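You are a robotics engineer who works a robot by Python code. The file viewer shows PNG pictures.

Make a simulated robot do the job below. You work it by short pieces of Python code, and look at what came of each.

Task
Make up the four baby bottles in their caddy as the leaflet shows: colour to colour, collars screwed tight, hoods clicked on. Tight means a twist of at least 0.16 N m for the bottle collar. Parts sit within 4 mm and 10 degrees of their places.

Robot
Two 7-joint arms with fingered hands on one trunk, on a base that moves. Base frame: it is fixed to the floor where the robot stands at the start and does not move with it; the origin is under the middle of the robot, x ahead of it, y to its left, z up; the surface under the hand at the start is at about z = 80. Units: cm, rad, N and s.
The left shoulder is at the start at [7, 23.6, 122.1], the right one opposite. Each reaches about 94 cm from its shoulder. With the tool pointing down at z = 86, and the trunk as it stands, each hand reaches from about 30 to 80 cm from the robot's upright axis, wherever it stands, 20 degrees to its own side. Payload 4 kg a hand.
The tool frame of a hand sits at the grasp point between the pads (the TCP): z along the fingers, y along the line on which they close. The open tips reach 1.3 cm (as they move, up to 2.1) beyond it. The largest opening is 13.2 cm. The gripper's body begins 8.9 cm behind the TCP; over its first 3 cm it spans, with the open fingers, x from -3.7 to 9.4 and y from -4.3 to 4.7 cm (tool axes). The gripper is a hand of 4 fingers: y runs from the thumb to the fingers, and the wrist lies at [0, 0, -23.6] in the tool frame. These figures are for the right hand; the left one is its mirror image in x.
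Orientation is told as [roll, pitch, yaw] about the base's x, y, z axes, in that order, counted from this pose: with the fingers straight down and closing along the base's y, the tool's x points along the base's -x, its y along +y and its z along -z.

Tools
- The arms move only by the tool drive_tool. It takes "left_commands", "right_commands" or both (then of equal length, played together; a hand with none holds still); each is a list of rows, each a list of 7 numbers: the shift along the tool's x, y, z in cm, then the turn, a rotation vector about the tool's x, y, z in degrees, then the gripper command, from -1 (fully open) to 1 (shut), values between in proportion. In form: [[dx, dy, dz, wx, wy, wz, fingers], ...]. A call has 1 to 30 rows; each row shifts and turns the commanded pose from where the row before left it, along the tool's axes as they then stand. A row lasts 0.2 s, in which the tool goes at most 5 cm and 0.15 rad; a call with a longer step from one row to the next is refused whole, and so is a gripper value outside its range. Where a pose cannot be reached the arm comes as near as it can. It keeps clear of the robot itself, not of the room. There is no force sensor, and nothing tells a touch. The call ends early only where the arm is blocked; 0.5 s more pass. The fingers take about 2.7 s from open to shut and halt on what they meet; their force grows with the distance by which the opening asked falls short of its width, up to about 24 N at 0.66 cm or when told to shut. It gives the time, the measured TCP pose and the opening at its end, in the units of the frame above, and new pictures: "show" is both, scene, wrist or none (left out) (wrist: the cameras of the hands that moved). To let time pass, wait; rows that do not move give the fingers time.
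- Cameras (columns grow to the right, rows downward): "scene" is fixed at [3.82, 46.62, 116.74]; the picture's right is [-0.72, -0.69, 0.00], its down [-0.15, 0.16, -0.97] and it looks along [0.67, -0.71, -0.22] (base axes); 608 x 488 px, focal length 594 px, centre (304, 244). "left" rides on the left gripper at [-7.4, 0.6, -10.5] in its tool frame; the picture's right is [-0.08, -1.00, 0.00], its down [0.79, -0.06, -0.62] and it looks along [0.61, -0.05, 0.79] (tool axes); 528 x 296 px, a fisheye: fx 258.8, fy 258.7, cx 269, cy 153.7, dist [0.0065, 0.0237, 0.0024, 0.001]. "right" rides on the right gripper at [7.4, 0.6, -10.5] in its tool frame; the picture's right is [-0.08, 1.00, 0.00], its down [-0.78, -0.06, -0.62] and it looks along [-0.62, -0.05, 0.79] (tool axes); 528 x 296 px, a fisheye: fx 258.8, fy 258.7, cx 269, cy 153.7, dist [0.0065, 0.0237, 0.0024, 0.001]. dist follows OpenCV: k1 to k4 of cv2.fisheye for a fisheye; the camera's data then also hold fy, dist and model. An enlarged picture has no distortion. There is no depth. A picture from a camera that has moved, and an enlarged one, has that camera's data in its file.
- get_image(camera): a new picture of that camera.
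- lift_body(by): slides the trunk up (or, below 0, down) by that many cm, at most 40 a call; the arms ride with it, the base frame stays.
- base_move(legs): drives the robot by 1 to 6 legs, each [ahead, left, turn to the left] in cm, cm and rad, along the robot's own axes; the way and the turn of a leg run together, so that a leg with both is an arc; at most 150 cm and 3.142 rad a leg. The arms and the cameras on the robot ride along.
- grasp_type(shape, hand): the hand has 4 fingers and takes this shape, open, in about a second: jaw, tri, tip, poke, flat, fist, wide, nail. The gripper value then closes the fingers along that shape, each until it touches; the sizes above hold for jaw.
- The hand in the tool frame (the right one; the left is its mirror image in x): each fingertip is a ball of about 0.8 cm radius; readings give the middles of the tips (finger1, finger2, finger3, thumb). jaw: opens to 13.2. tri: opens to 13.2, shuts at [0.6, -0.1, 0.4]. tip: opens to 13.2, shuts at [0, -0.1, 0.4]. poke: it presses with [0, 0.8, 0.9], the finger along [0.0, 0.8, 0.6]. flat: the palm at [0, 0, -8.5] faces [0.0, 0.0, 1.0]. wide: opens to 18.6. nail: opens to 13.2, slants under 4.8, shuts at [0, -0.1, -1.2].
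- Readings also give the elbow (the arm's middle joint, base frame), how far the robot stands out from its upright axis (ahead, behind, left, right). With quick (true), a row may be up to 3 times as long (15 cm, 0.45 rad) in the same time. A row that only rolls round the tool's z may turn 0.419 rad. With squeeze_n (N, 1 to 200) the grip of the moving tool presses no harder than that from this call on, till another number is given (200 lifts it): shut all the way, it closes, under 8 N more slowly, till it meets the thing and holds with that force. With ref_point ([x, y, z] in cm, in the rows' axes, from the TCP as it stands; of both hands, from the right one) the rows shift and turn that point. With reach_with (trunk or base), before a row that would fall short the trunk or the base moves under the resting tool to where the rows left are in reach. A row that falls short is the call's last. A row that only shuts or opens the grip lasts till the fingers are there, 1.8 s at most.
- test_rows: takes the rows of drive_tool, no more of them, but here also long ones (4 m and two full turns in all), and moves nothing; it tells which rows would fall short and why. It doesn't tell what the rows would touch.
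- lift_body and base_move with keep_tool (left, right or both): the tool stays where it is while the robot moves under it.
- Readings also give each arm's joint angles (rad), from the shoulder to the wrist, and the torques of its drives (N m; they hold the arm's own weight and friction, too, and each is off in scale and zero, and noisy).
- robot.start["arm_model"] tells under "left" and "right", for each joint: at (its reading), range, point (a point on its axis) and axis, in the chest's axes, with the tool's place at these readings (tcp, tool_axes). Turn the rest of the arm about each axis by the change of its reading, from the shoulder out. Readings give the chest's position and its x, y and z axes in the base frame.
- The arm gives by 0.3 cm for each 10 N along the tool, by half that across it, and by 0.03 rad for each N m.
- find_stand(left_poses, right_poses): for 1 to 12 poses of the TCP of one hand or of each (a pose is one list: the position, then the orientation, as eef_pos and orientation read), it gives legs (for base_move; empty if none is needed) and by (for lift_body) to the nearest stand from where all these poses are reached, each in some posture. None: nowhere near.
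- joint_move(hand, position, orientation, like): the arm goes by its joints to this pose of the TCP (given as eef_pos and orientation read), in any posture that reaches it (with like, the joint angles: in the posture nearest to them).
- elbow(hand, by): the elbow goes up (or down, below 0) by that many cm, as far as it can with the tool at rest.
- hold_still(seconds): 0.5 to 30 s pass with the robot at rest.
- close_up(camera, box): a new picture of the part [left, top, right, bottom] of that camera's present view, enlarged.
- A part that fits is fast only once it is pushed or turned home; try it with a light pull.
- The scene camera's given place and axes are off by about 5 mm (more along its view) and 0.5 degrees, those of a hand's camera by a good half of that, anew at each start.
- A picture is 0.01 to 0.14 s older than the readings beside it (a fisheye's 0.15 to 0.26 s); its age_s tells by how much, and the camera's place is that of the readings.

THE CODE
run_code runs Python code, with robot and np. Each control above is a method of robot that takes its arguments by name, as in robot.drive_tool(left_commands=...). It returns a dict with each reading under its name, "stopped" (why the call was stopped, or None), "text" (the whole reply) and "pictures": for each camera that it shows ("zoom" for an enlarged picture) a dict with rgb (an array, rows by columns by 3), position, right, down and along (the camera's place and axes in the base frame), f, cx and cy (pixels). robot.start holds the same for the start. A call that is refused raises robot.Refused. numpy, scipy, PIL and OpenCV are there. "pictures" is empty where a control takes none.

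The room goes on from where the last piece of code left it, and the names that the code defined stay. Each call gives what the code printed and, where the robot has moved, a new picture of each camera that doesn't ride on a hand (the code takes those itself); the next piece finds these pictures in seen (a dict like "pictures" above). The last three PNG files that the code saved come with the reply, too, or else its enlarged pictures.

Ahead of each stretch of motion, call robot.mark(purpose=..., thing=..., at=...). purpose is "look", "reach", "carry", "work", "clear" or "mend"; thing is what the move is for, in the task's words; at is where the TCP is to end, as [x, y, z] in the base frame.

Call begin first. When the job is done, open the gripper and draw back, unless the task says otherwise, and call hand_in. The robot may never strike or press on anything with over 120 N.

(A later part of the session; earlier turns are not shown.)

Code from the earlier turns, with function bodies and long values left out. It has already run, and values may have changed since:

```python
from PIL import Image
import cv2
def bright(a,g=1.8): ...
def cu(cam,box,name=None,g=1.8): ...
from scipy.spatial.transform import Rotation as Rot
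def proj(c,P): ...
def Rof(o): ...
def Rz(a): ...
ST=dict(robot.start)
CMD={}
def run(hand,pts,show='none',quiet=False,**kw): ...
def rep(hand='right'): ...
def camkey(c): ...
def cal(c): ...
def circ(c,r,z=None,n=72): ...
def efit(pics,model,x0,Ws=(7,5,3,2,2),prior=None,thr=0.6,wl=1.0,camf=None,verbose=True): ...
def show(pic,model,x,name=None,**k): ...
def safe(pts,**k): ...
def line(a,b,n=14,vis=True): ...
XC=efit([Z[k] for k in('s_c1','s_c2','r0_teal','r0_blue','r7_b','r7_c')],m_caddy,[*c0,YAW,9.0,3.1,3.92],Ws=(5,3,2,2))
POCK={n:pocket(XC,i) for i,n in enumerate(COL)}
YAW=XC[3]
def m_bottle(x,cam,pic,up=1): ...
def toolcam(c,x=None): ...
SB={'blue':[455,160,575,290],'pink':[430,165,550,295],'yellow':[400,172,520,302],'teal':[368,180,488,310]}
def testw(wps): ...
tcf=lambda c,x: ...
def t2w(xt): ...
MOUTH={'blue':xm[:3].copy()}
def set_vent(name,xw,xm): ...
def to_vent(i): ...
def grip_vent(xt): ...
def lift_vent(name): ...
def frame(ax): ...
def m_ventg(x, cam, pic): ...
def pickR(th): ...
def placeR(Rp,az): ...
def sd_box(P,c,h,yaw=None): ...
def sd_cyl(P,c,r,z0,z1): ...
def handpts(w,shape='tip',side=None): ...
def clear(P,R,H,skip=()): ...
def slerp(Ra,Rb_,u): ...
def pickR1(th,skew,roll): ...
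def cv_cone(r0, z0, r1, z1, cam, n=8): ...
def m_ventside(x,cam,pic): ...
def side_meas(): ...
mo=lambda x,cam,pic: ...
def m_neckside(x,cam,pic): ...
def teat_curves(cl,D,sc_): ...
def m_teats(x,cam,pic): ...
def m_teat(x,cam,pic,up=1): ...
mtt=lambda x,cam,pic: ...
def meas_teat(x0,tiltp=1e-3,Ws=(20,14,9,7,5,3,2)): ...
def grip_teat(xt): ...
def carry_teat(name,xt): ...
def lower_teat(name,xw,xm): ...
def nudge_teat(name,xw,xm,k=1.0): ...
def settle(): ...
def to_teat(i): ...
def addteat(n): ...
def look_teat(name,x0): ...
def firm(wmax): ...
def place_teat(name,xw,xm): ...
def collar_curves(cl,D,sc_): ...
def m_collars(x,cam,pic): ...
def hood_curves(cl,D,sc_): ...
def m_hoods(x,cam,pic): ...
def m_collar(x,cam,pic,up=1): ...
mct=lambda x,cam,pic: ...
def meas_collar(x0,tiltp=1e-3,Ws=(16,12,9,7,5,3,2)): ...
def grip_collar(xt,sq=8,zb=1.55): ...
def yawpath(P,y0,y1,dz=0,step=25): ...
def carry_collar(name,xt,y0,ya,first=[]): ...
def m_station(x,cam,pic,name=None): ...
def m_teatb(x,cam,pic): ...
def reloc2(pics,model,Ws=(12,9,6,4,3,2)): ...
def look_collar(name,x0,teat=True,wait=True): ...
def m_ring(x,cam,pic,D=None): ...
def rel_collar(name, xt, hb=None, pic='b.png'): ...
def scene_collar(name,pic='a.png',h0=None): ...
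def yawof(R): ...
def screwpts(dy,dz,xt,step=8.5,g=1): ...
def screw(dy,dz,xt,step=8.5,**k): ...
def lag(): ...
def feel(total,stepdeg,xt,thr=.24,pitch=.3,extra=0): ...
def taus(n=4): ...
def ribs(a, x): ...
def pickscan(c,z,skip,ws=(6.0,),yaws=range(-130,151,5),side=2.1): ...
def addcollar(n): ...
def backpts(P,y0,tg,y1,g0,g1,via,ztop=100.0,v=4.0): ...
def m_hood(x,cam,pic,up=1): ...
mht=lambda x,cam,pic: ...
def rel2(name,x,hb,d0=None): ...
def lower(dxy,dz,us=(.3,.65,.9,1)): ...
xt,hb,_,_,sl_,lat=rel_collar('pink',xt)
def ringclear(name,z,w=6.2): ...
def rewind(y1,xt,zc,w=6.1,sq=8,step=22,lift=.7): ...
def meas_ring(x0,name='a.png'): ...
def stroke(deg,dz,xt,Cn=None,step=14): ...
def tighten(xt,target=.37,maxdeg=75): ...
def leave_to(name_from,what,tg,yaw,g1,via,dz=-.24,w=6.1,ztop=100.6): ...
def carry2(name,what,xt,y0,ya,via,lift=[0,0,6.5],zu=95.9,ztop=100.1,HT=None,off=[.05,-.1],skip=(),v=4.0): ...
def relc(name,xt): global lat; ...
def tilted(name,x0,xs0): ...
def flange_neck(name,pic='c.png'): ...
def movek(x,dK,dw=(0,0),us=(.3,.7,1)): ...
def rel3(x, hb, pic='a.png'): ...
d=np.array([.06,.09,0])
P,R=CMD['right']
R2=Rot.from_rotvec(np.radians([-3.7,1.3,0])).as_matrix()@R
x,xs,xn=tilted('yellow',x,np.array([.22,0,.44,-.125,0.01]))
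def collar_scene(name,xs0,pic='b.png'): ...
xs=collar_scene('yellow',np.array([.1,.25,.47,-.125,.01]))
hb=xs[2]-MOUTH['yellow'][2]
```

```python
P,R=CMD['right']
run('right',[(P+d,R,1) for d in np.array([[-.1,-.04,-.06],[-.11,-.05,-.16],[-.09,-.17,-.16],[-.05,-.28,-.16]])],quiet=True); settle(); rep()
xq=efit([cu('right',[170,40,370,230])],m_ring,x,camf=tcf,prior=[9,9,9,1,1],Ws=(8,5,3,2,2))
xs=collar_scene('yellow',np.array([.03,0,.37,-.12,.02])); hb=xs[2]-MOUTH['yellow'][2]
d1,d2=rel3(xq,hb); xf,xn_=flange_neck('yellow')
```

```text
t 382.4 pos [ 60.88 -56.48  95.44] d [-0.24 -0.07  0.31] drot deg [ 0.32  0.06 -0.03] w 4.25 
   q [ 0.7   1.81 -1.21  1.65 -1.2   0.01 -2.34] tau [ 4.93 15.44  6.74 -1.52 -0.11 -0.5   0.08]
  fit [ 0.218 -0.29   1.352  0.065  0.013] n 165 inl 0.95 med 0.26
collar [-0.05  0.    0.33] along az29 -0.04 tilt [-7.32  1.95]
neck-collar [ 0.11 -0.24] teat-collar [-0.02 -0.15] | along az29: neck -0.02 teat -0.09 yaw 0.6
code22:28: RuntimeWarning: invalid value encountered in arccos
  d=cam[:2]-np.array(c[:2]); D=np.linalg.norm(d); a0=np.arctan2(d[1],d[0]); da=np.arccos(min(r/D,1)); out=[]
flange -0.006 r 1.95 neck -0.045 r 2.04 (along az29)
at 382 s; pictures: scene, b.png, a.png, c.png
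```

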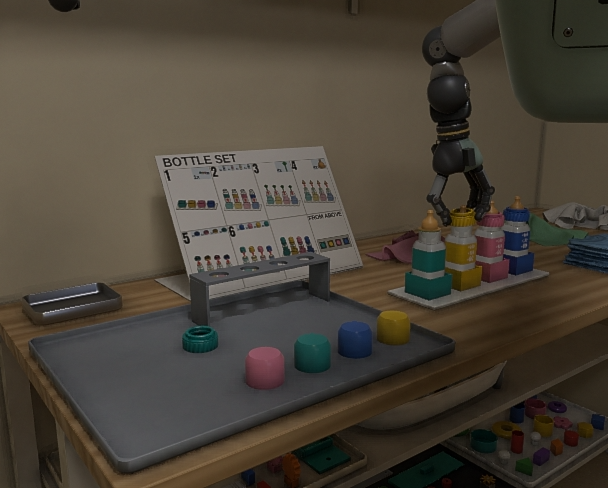

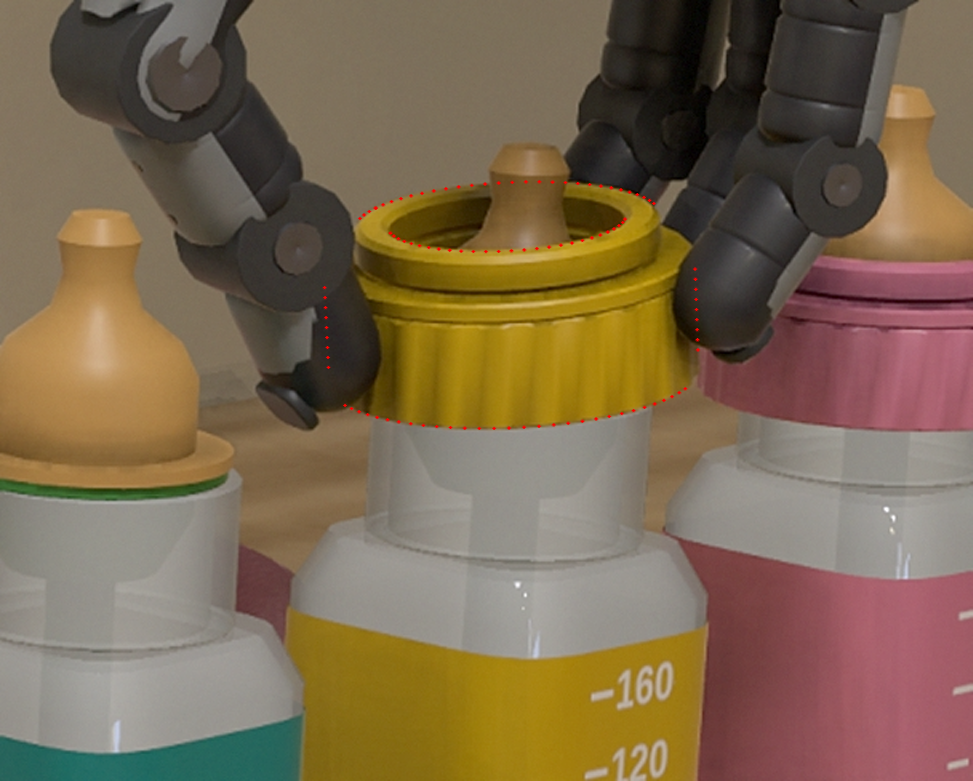

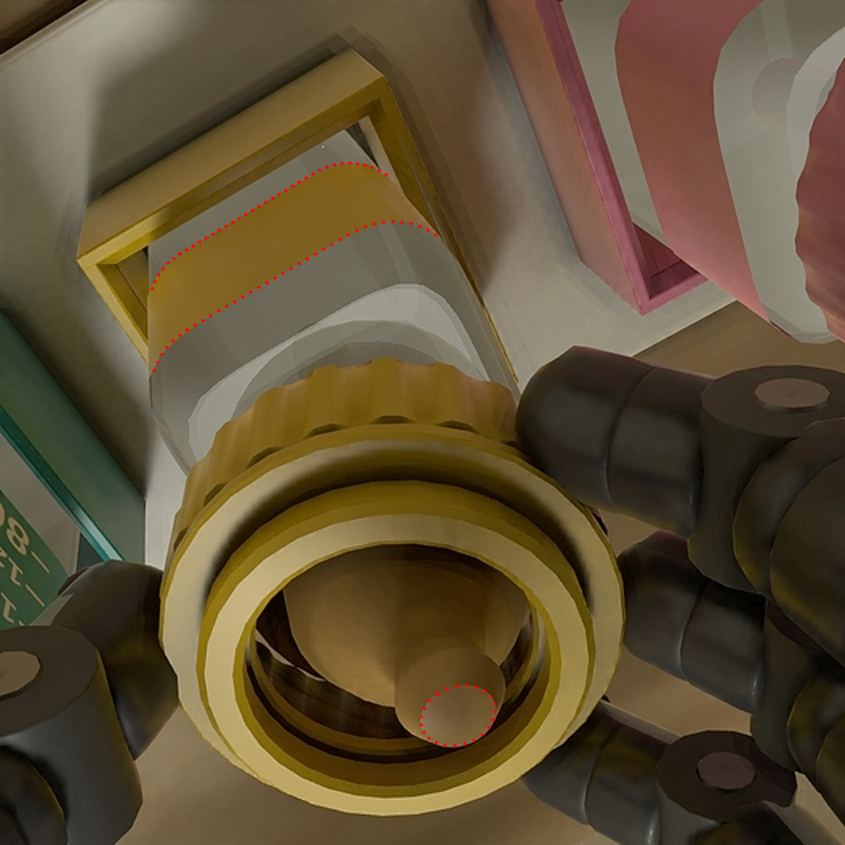

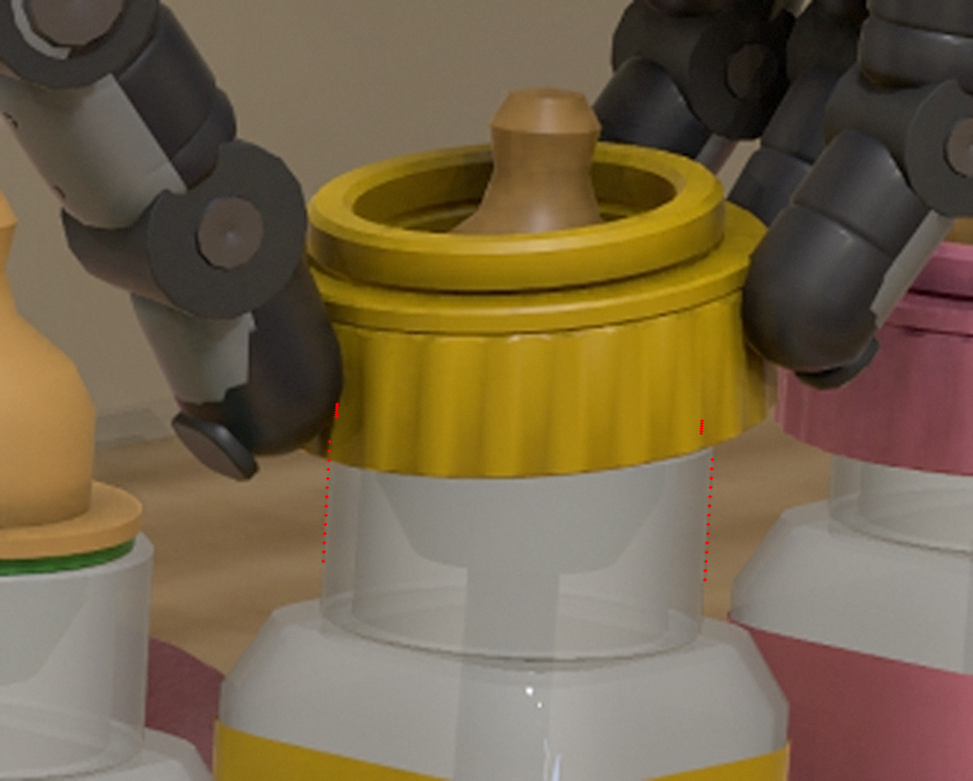

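```python
def joint_bottle(name,x,hb):
    a=cu('right',[170,0,370,170]); b=SB[name]; s=cu('scene',[b[0]+15,b[1]+35,b[2]-15,b[1]+115]); P,R=CMD['right']; R=Rof(ST['right_orientation'])
    cc=toolcam(a); cw=dict(cc); cw['position']=R@(cc['position']-x[:3])
    for k in('right','down','along'): cw[k]=R@cc[k]
    # pocket rim gives the collar's place on the map
    def mp(y,cam,pic):
        c=POCK[name]-y[:3]; h=XC[5]; K=[c+Rz(XC[3])@[i*h,j*h,0] for i,j in((1,1),(-1,1),(-1,-1),(1,-1))]
        o=[]
        for j in range(4):
            A,B=K[j],K[(j+1)%4]; o.append(line(A,B,vis=((A+B)/2-c)@(cam-A)>0))
        return o
    K0=MOUTH[name]+[0,0,hb]
    K=efit([a],mp,K0,camf=lambda c,y:cw,prior=[9,9,.01],Ws=(14,10,7,5,3,2)); print('collar on map',K-MOUTH[name])
    cw2=dict(cw); cw2['position']=cw['position']+K
    cf=lambda c,y:(cal(c) if camkey(c)=='scene' else cw2)
    mb=lambda y,cam,pic:m_bottle(y,cam,pic) if camkey(pic)=='scene' else m_bottle(y,cam,pic)[2:]
    xb=efit([a,s],mb,[*MOUTH[name],YAW,0,0],camf=cf,prior=[9,9,9,1,1,1],Ws=(14,10,7,5,3,2)); print('mouth',xb[:3]-MOUTH[name],'tilt',np.degrees(xb[4:]),'mouth-collar',(xb[:3]-K)[:2])
    im=cv2.resize(bright(a['rgb'],1.3),None,fx=1.6,fy=1.6,interpolation=cv2.INTER_CUBIC)
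    for Q,T,m in mb(xb,cw2['position'],a)+[(Q+K,T,m) for Q,T,m in mp(K,cw['position'],a)]+[(xb[:3]+circ(np.zeros(3),2.05,-1.75,n=60),0,np.ones(60,bool))]:
        if m.any():
            for p in proj(cw2,Q[m])*1.6-.5: cv2.circle(im,tuple((p*16).astype(int)),17,(255,0,0),-1,cv2.LINE_AA,4)
    Image.fromarray(im).save('a.png'); show(s,m_bottle,xb,'b.png'); return K,xb
K,xb=joint_bottle('yellow',xq,.33)
```

```text
fit [ 61.063 -56.383  93.889] n 14 inl 0.71 med 0.18
collar on map [-0.07  0.01  0.33]
  fit [ 61.175 -56.582  93.585  -0.147   0.01   -0.002] n 223 inl 0.92 med 0.22
mouth [ 0.04 -0.19  0.03] tilt [ 0.57 -0.12] mouth-collar [ 0.11 -0.2 ]
at 382 s; pictures: a.png, b.png
```

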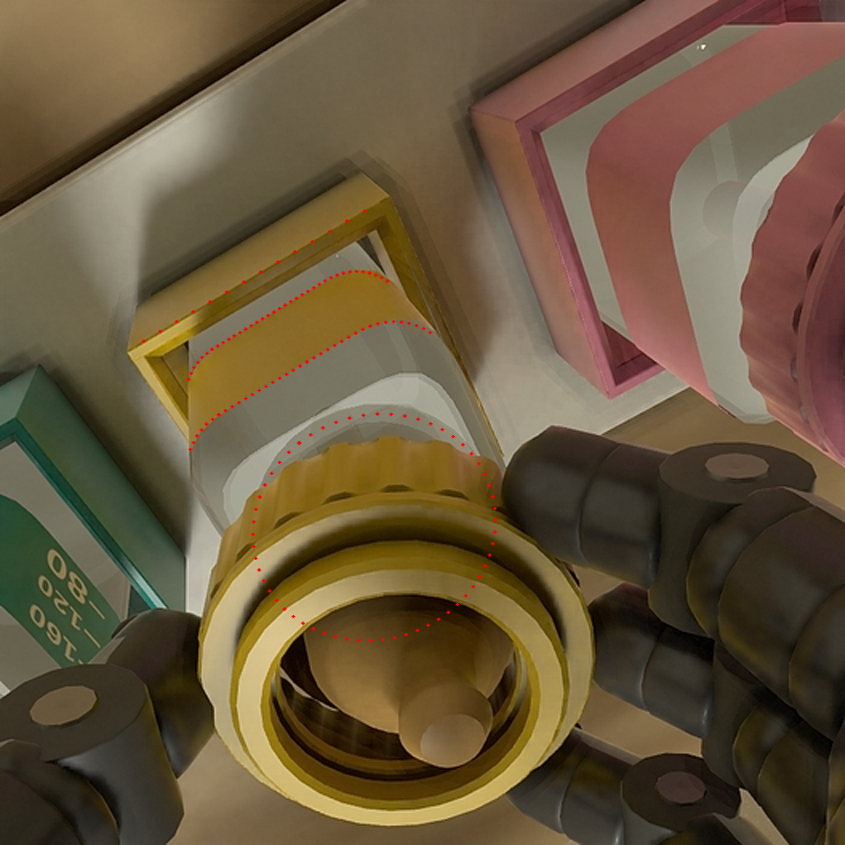

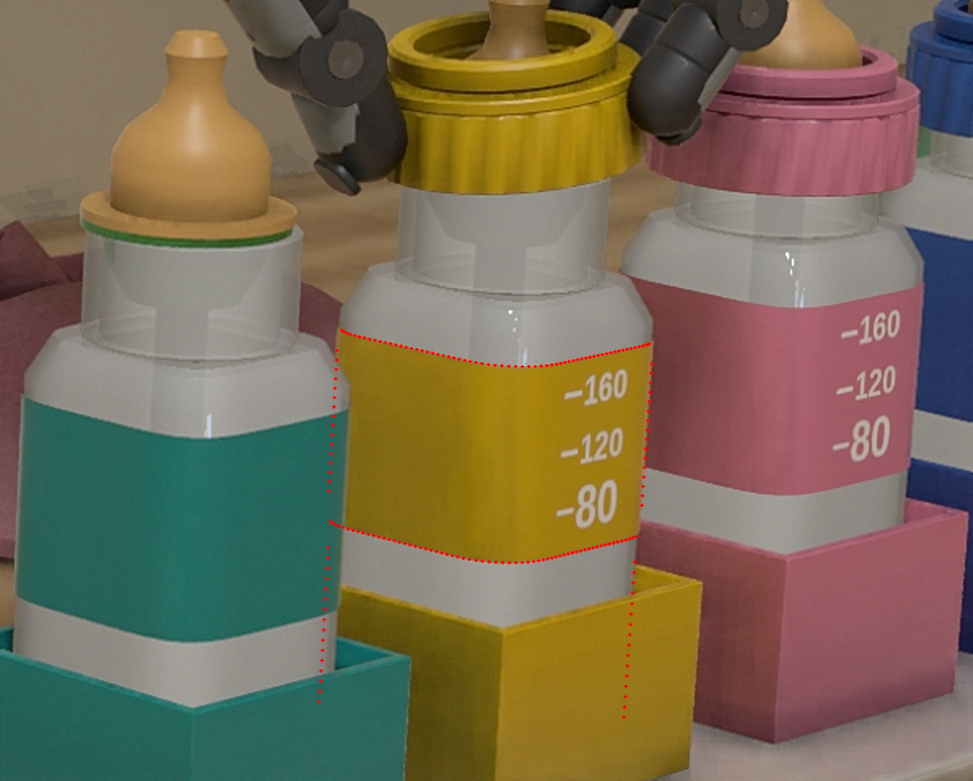

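```python
P,R=CMD['right']; K=P+R@x[:3]; pts=[]
for dz,u in((.35,0),(.9,.2),(1.6,.6),(2.3,.9),(2.6,1)):
    Rk=Rot.from_rotvec(np.radians([6.7,-1.3,0])*u).as_matrix()@R; pts.append((K+[.05*u,.08*u,dz]-Rk@x[:3],Rk,1))
safe(pts,quiet=True); settle(); rep()
x=efit([cu('right',[170,40,370,230])],m_ring,x,camf=tcf,prior=[9,9,9,1,1],Ws=(8,5,3,2,2))
R=CMD['right'][1]; print('collar tilt by hand',np.degrees((R@Rot.from_rotvec(np.r_[x[3:],0]).as_matrix()@[0,0,-1]))[:2])
SB['yellow']=[400,162,520,292]; xs=collar_scene('yellow',np.array([0,0,2.9,0,0])); SB['yellow']=[400,172,520,302]; hb=xs[2]-MOUTH['yellow'][2]
xf,xn_=flange_neck('yellow','b.png'); d1,d2=rel3(x,hb)
z=cu('right',[225,45,315,105],'c.png',g=1.3)
```

```text
t 384.2 pos [ 61.05 -56.63  98.03] d [-0.08 -0.14  0.3 ] drot deg [ 0.13 -0.08 -0.01] w 4.25 
   q [ 0.74  1.88 -1.2   1.62 -1.21  0.17 -2.43] tau [ 4.07 15.11  6.96 -1.73  0.01 -0.43  0.07]
  fit [ 0.2   -0.271  1.367  0.067  0.002] n 166 inl 0.93 med 0.25
collar tilt by hand [2.1  0.05]
collar [0.15 0.   2.96] along az29 0.13 tilt [-0.65  0.84]
flange -0.079 r 2.02 neck 0.030 r 2.04 (along az29)
neck-collar [-0.08 -0.19] teat-collar [-0.18 -0.17] | along az29: neck -0.16 teat -0.24 yaw 0.6
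at 384 s; pictures: scene, b.png, a.png, c.png
```

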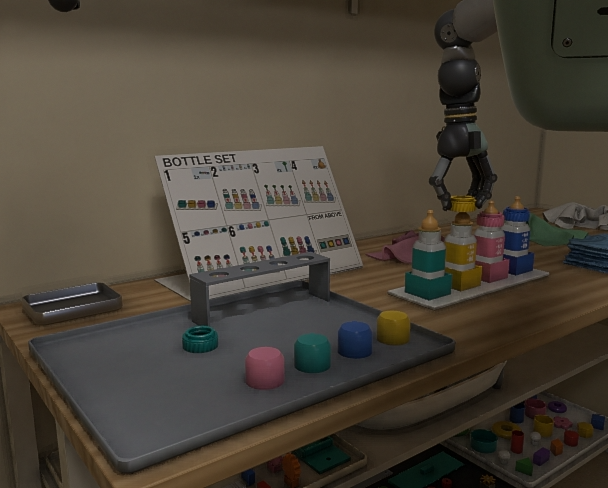

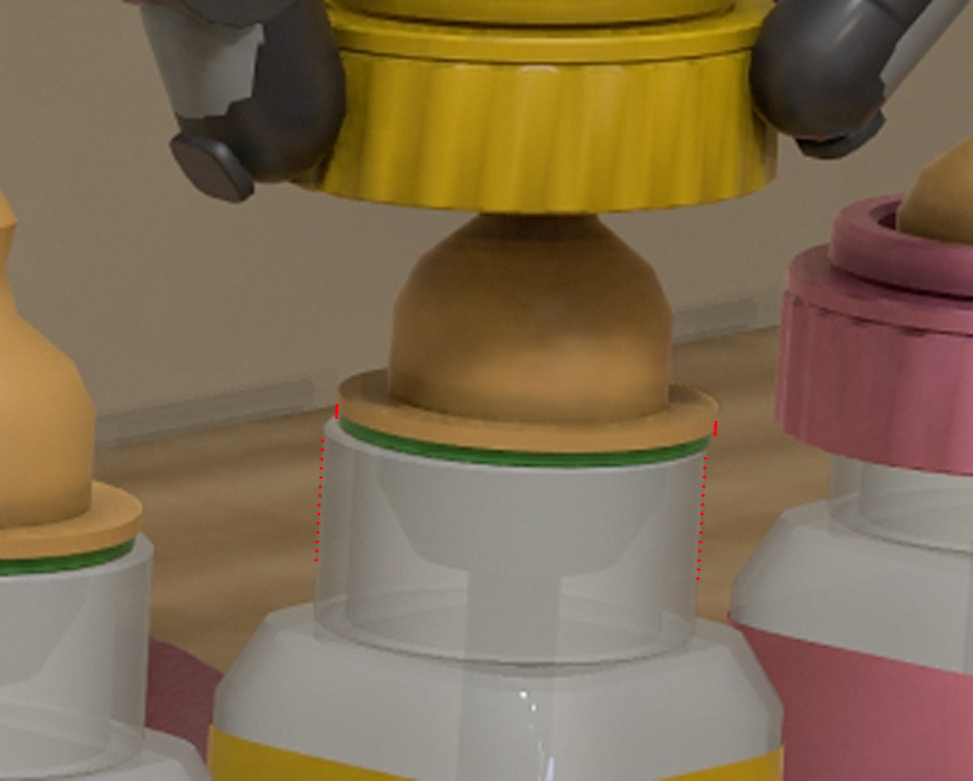

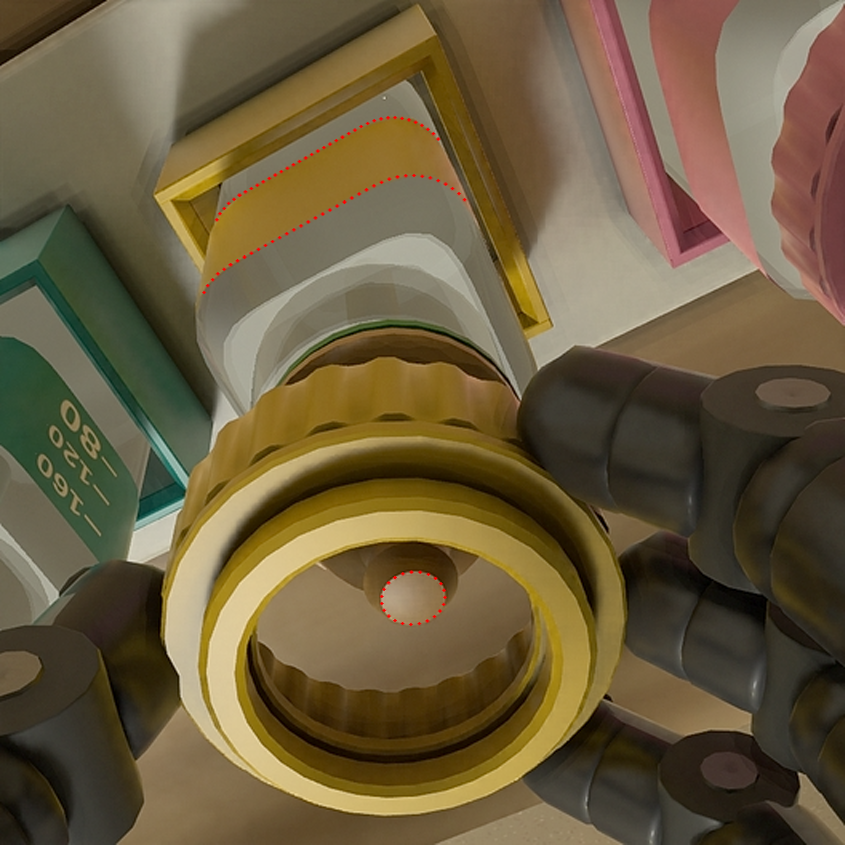

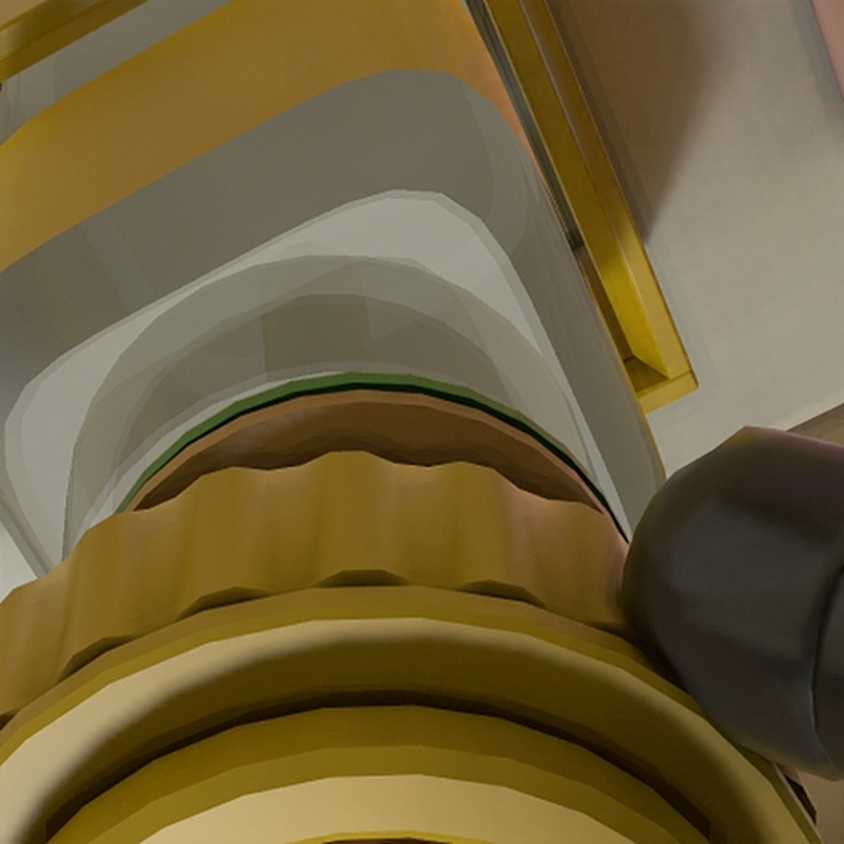

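```python
def check(name,x,hexp,tl=(0,0)):
    x=efit([cu('right',[170,40,370,230])],m_ring,x,camf=tcf,prior=[9,9,9,1,1],Ws=(8,5,3,2,2),verbose=False)
    R=Rof(ST['right_orientation']); ax=np.degrees((R@Rot.from_rotvec(np.r_[x[3:],0]).as_matrix()@[0,0,-1]))[:2]
    b0=SB[name]; SB[name]=[b0[0],b0[1]-int(3.5*max(hexp-.5,0)),b0[2],b0[3]]
    xs=collar_scene(name,np.array([0,0,hexp,*tl])); SB[name]=b0; hb=xs[2]-MOUTH[name][2]
    print('in tool',x,'axis lean',ax); d1,d2=rel3(x,hb); return x,hb,d1,d2
movek(x,[-.05,-.15,-1.4],(.2,-1.4),us=(.25,.6,.85,1))
x,hb,d1,d2=check('yellow',x,1.55); xf,xn_=flange_neck('yellow')
```

```text
t 385.8 pos [ 61.   -56.78  96.65] d [-0.05 -0.13  0.33] drot deg [ 0.26  0.07 -0.14] w 4.25 
   q [ 0.74  1.89 -1.25  1.62 -1.13  0.17 -2.42] tau [ 4.34 15.55  7.   -1.94  0.03 -0.4   0.05]
collar [0.03 0.   1.54] along az29 0.03 tilt [-0.2  -0.32]
in tool [ 0.2  -0.27  1.37  0.07  0.  ] axis lean [ 0.78 -0.41]
neck-collar [-0.01 -0.07] teat-collar [-0.15 -0.01] | along az29: neck -0.04 teat -0.13 yaw 0.6
flange -0.077 r 2.02 neck 0.031 r 2.04 (along az29)
at 386 s; pictures: scene, b.png, a.png, c.png
```

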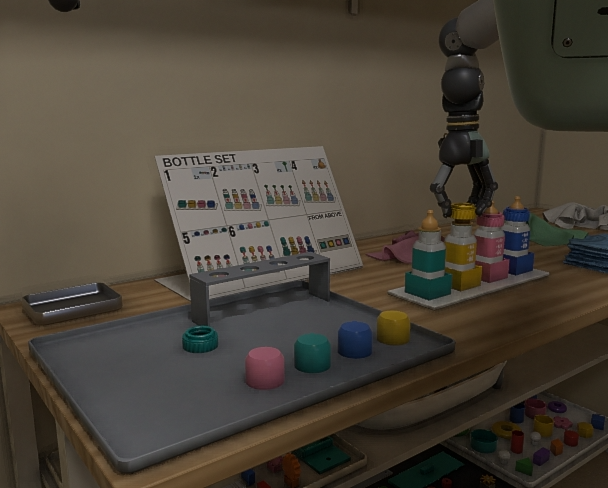

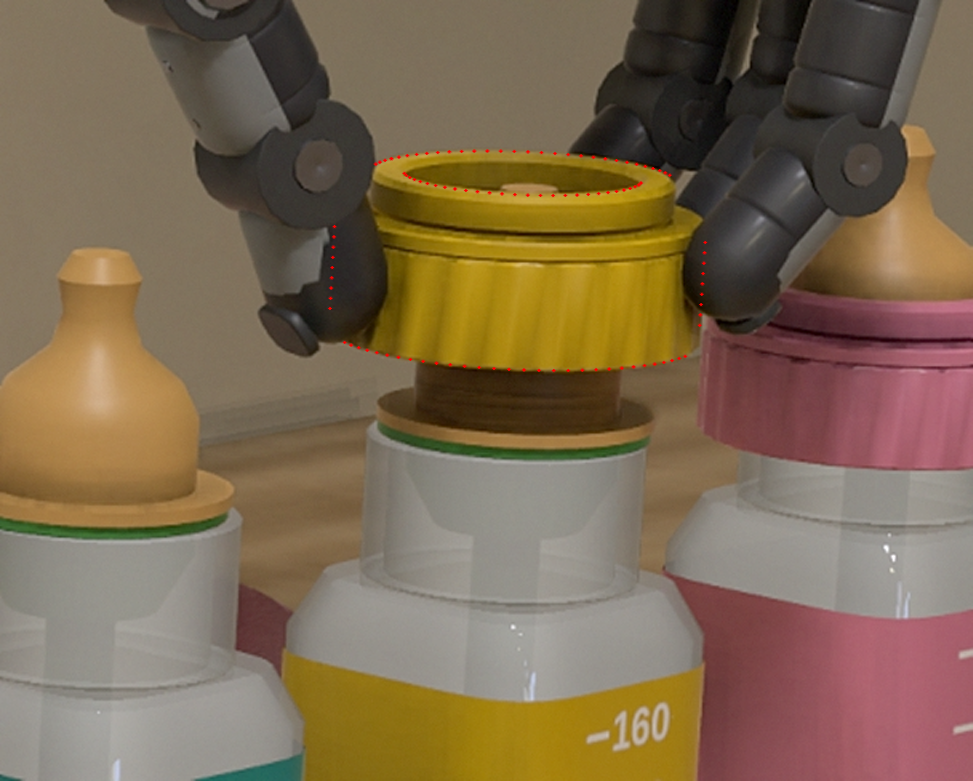

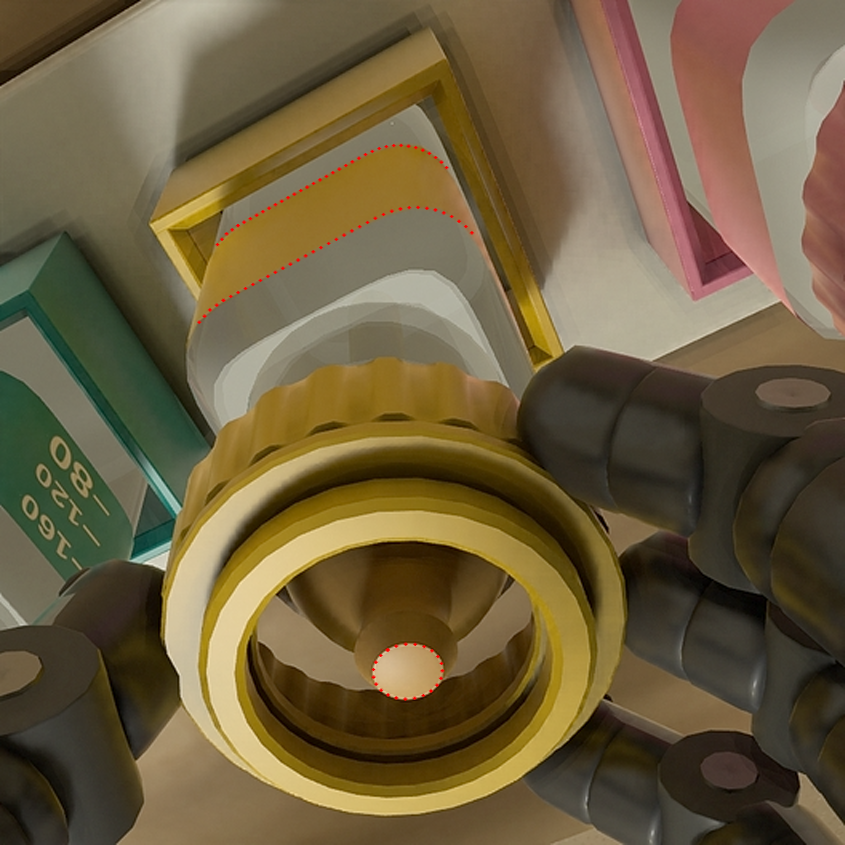

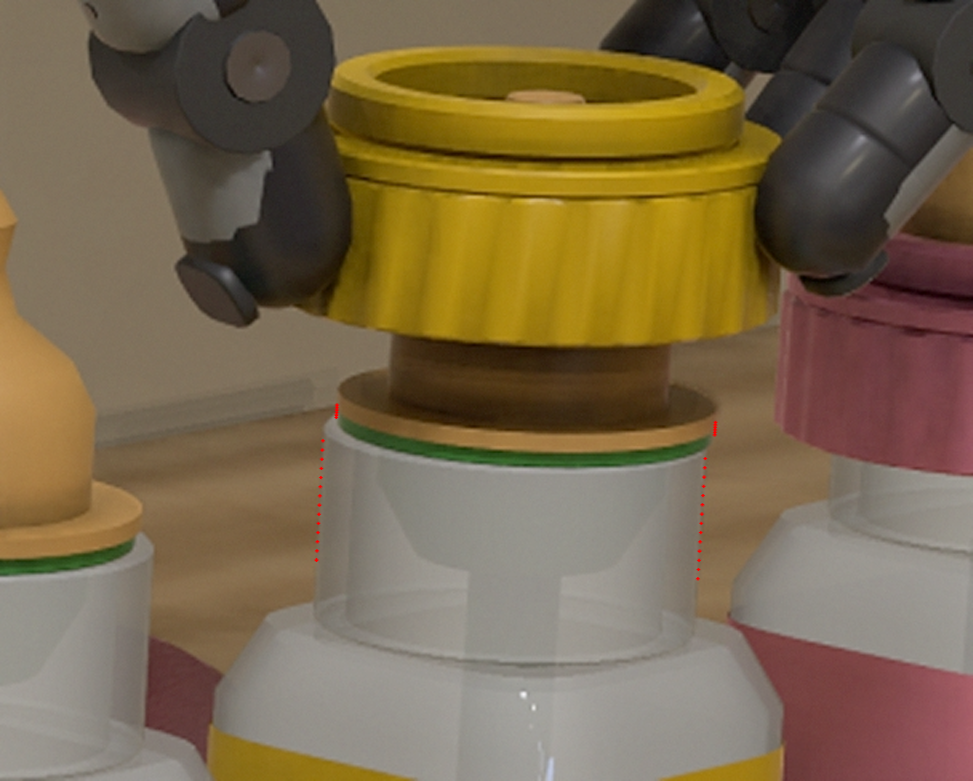

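```python
movek(x,[-.04,-.02,-.96],us=(.3,.65,.9,1))
x,hb,d1,d2=check('yellow',x,.58)
```

```text
t 387.5 pos [ 60.95 -56.67  95.57] d [-0.06 -0.    0.21] drot deg [ 0.29  0.12 -0.08] w 4.25 
   q [ 0.73  1.88 -1.27  1.62 -1.1   0.16 -2.42] tau [ 3.95 16.01  7.07 -1.62  0.05 -0.39  0.07]
collar [-0.07  0.    0.58] along az29 -0.06 tilt [-0.12 -0.29]
in tool [ 0.2  -0.27  1.36  0.07  0.  ] axis lean [ 0.79 -0.44]
neck-collar [ 0.06 -0.01] teat-collar [-0.09  0.06] | along az29: neck 0.05 teat -0.05 yaw 0.5
at 388 s; pictures: scene, b.png, a.png
```

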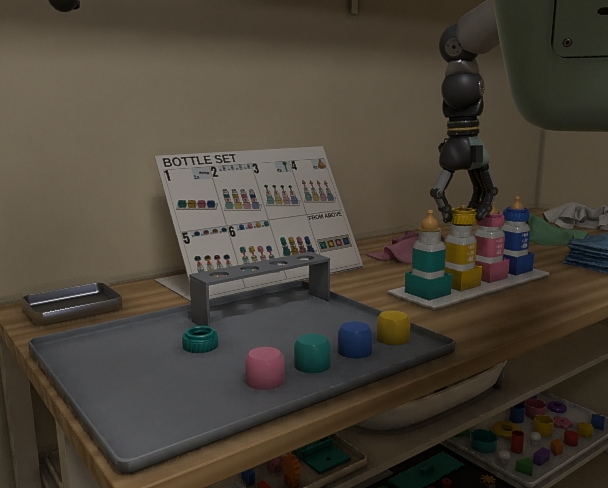

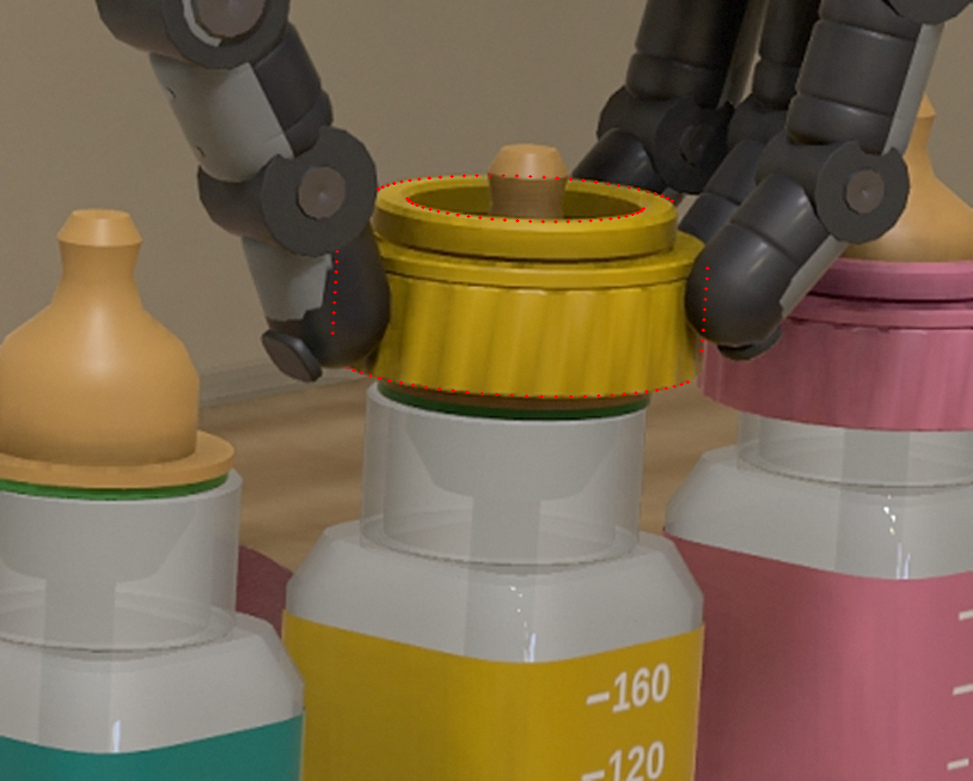

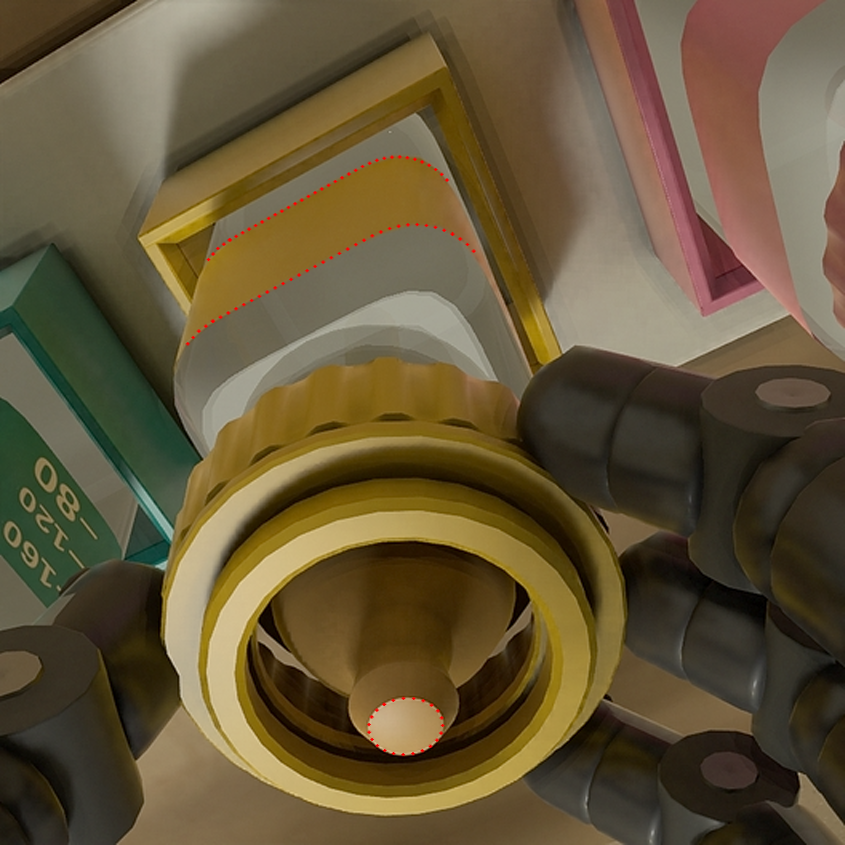

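```python
movek(x,[.01,.01,-.45],us=(.4,.8,1))
x,hb,d1,d2=check('yellow',x,.13)
```

```text
t 388.9 pos [ 60.88 -56.76  95.07] d [-0.14 -0.1   0.16] drot deg [ 0.29  0.12 -0.08] w 4.25 
   q [ 0.73  1.87 -1.28  1.61 -1.09  0.16 -2.42] tau [ 4.23 16.02  7.15 -1.78  0.02 -0.38  0.11]
collar [-0.07  0.    0.09] along az29 -0.06 tilt [-0.19 -0.29]
in tool [ 0.2  -0.27  1.36  0.07  0.  ] axis lean [ 0.87 -0.42]
neck-collar [0.05 0.01] teat-collar [-0.09  0.09] | along az29: neck 0.05 teat -0.04 yaw 0.5
at 389 s; pictures: scene, b.png, a.png
```

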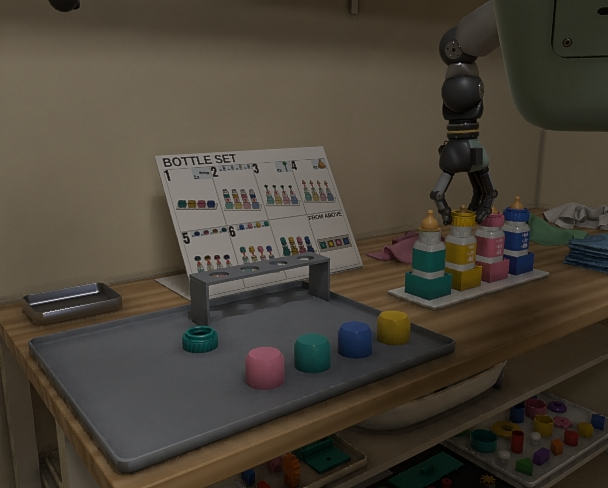

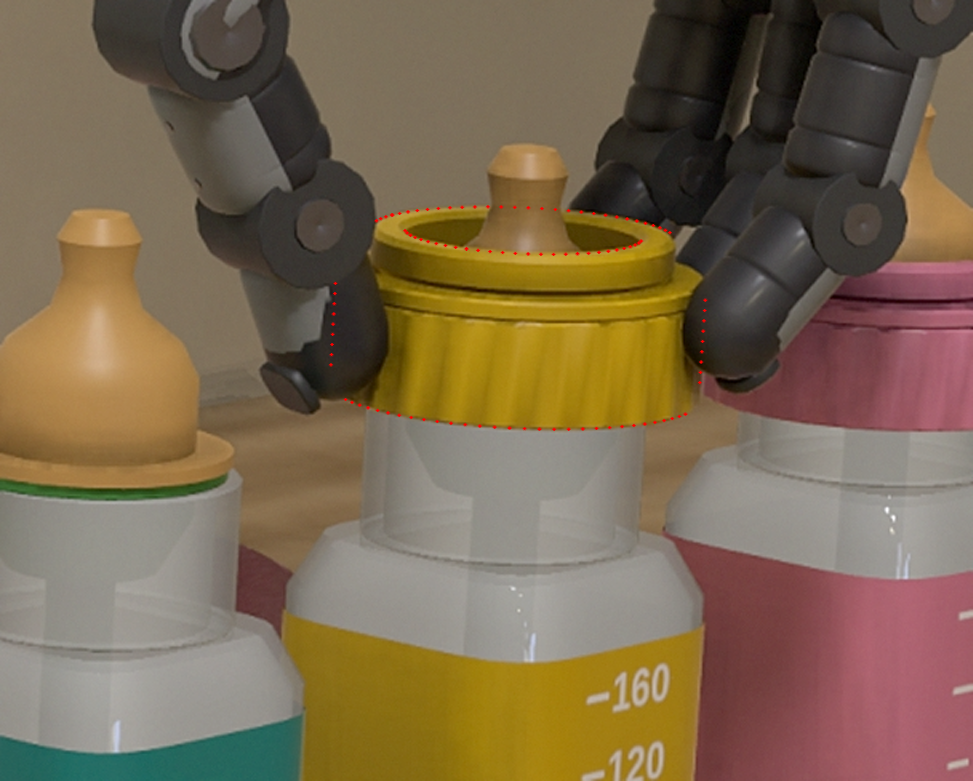

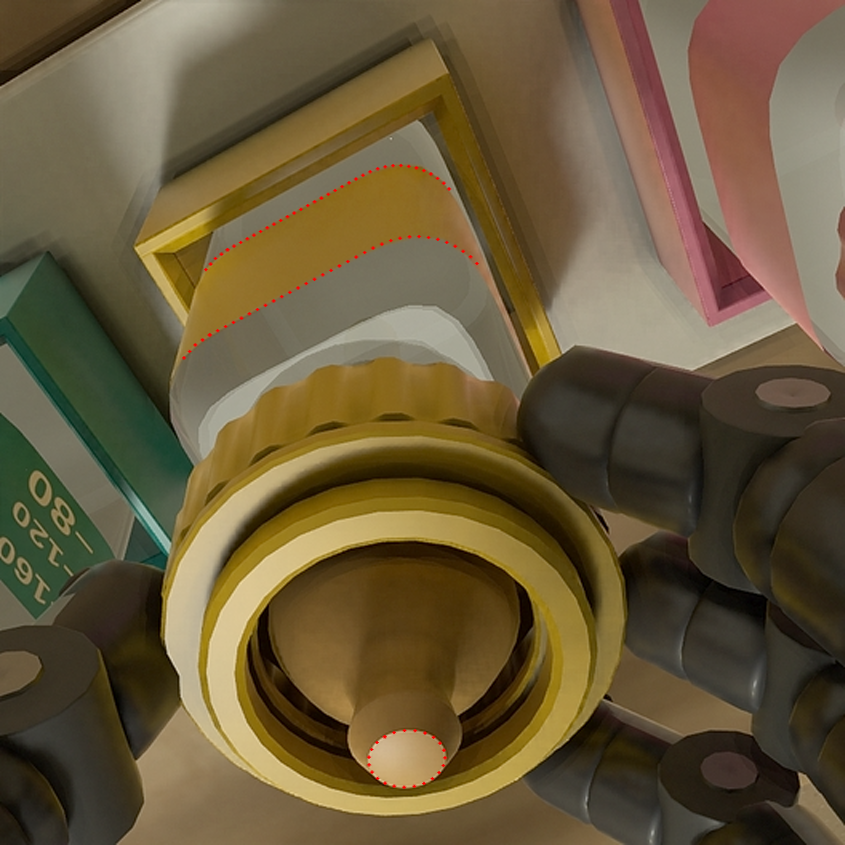

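```python
movek(x,[.04,.015,0],us=(1,))
x,hb,d1,d2=check('yellow',x,.1); xf,xn_=flange_neck('yellow')
```

```text
t 389.8 pos [ 60.88 -56.77  95.08] d [-0.18 -0.13  0.17] drot deg [ 0.29  0.12 -0.08] w 4.15 
   q [ 0.73  1.87 -1.28  1.61 -1.09  0.16 -2.41] tau [ 4.15 15.49  7.05 -1.76  0.05 -0.41  0.08]
collar [-0.07  0.    0.08] along az29 -0.06 tilt [ 0.05 -0.8 ]
in tool [ 0.21 -0.27  1.38  0.07  0.01] axis lean [ 0.32 -0.59]
neck-collar [0.04 0.02] teat-collar [-0.1  0.1] | along az29: neck 0.05 teat -0.04 yaw 0.6
flange -0.057 r 1.95 neck 0.030 r 2.04 (along az29)
at 390 s; pictures: scene, b.png, a.png, c.png
```

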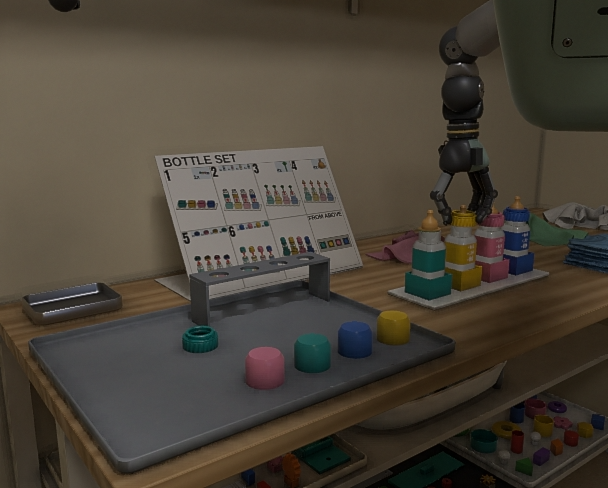

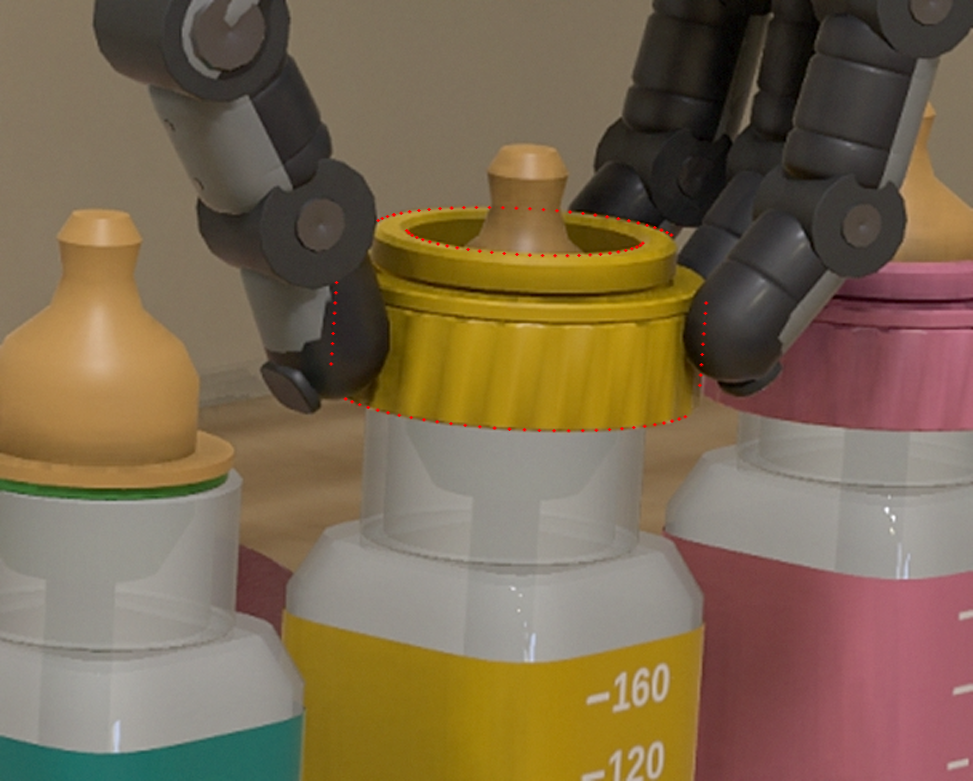

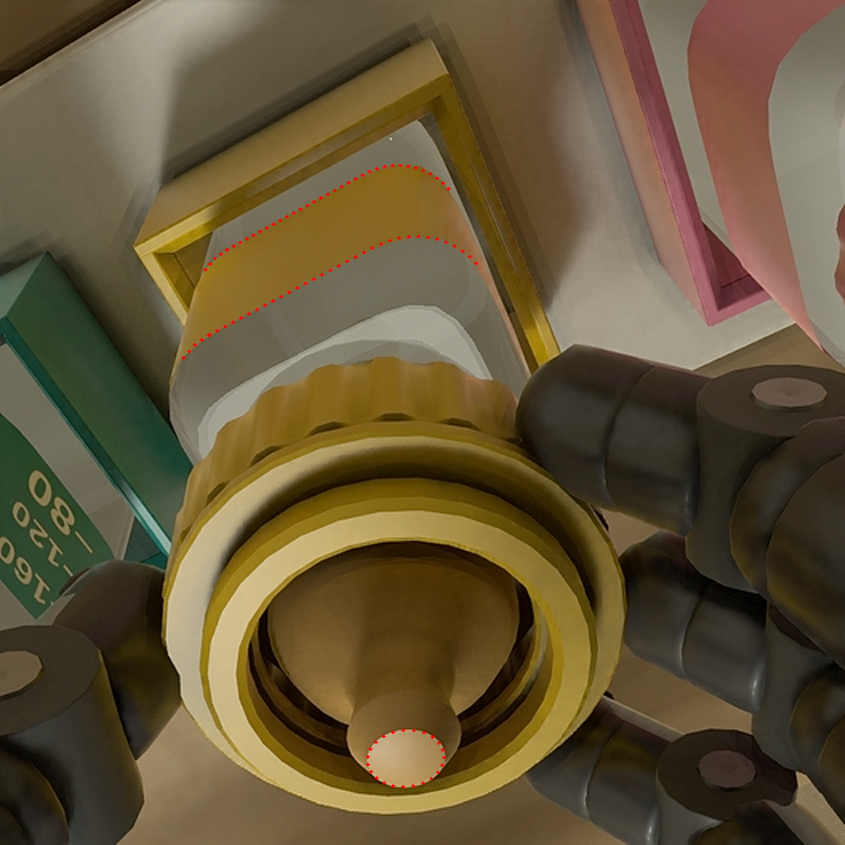

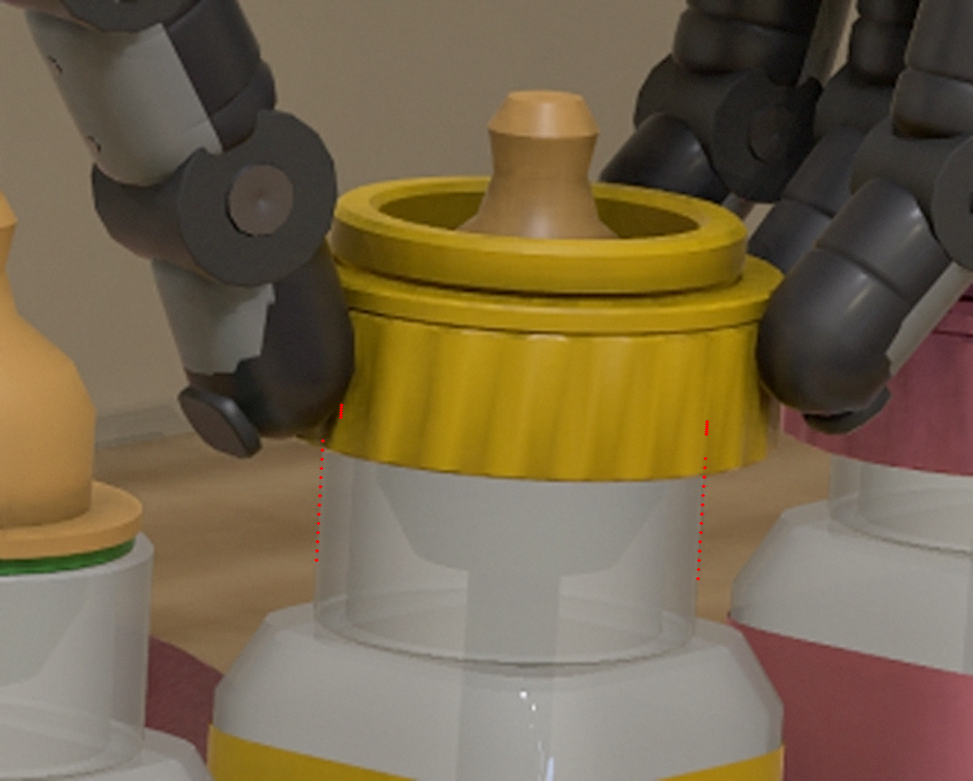

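```python
movek(x,[.01,0,-.42],us=(.2,.5,.8,1))
x,hb,d1,d2=check('yellow',x,-.3)
```

```text
t 391.4 pos [ 61.04 -56.66  94.68] d [-0.03 -0.02  0.19] drot deg [ 0.29  0.12 -0.08] w 4.15 
   q [ 0.73  1.86 -1.29  1.61 -1.08  0.16 -2.41] tau [ 4.24 15.83  6.98 -1.89  0.04 -0.38  0.06]
collar [ 0.03  0.   -0.3 ] along az29 0.02 tilt [ 0.01 -0.82]
in tool [ 0.21 -0.27  1.38  0.07  0.01] axis lean [ 0.39 -0.65]
neck-collar [-0.02 -0.03] teat-collar [-0.15  0.04] | along az29: neck -0.04 teat -0.11 yaw 0.6
at 391 s; pictures: scene, b.png, a.png
```

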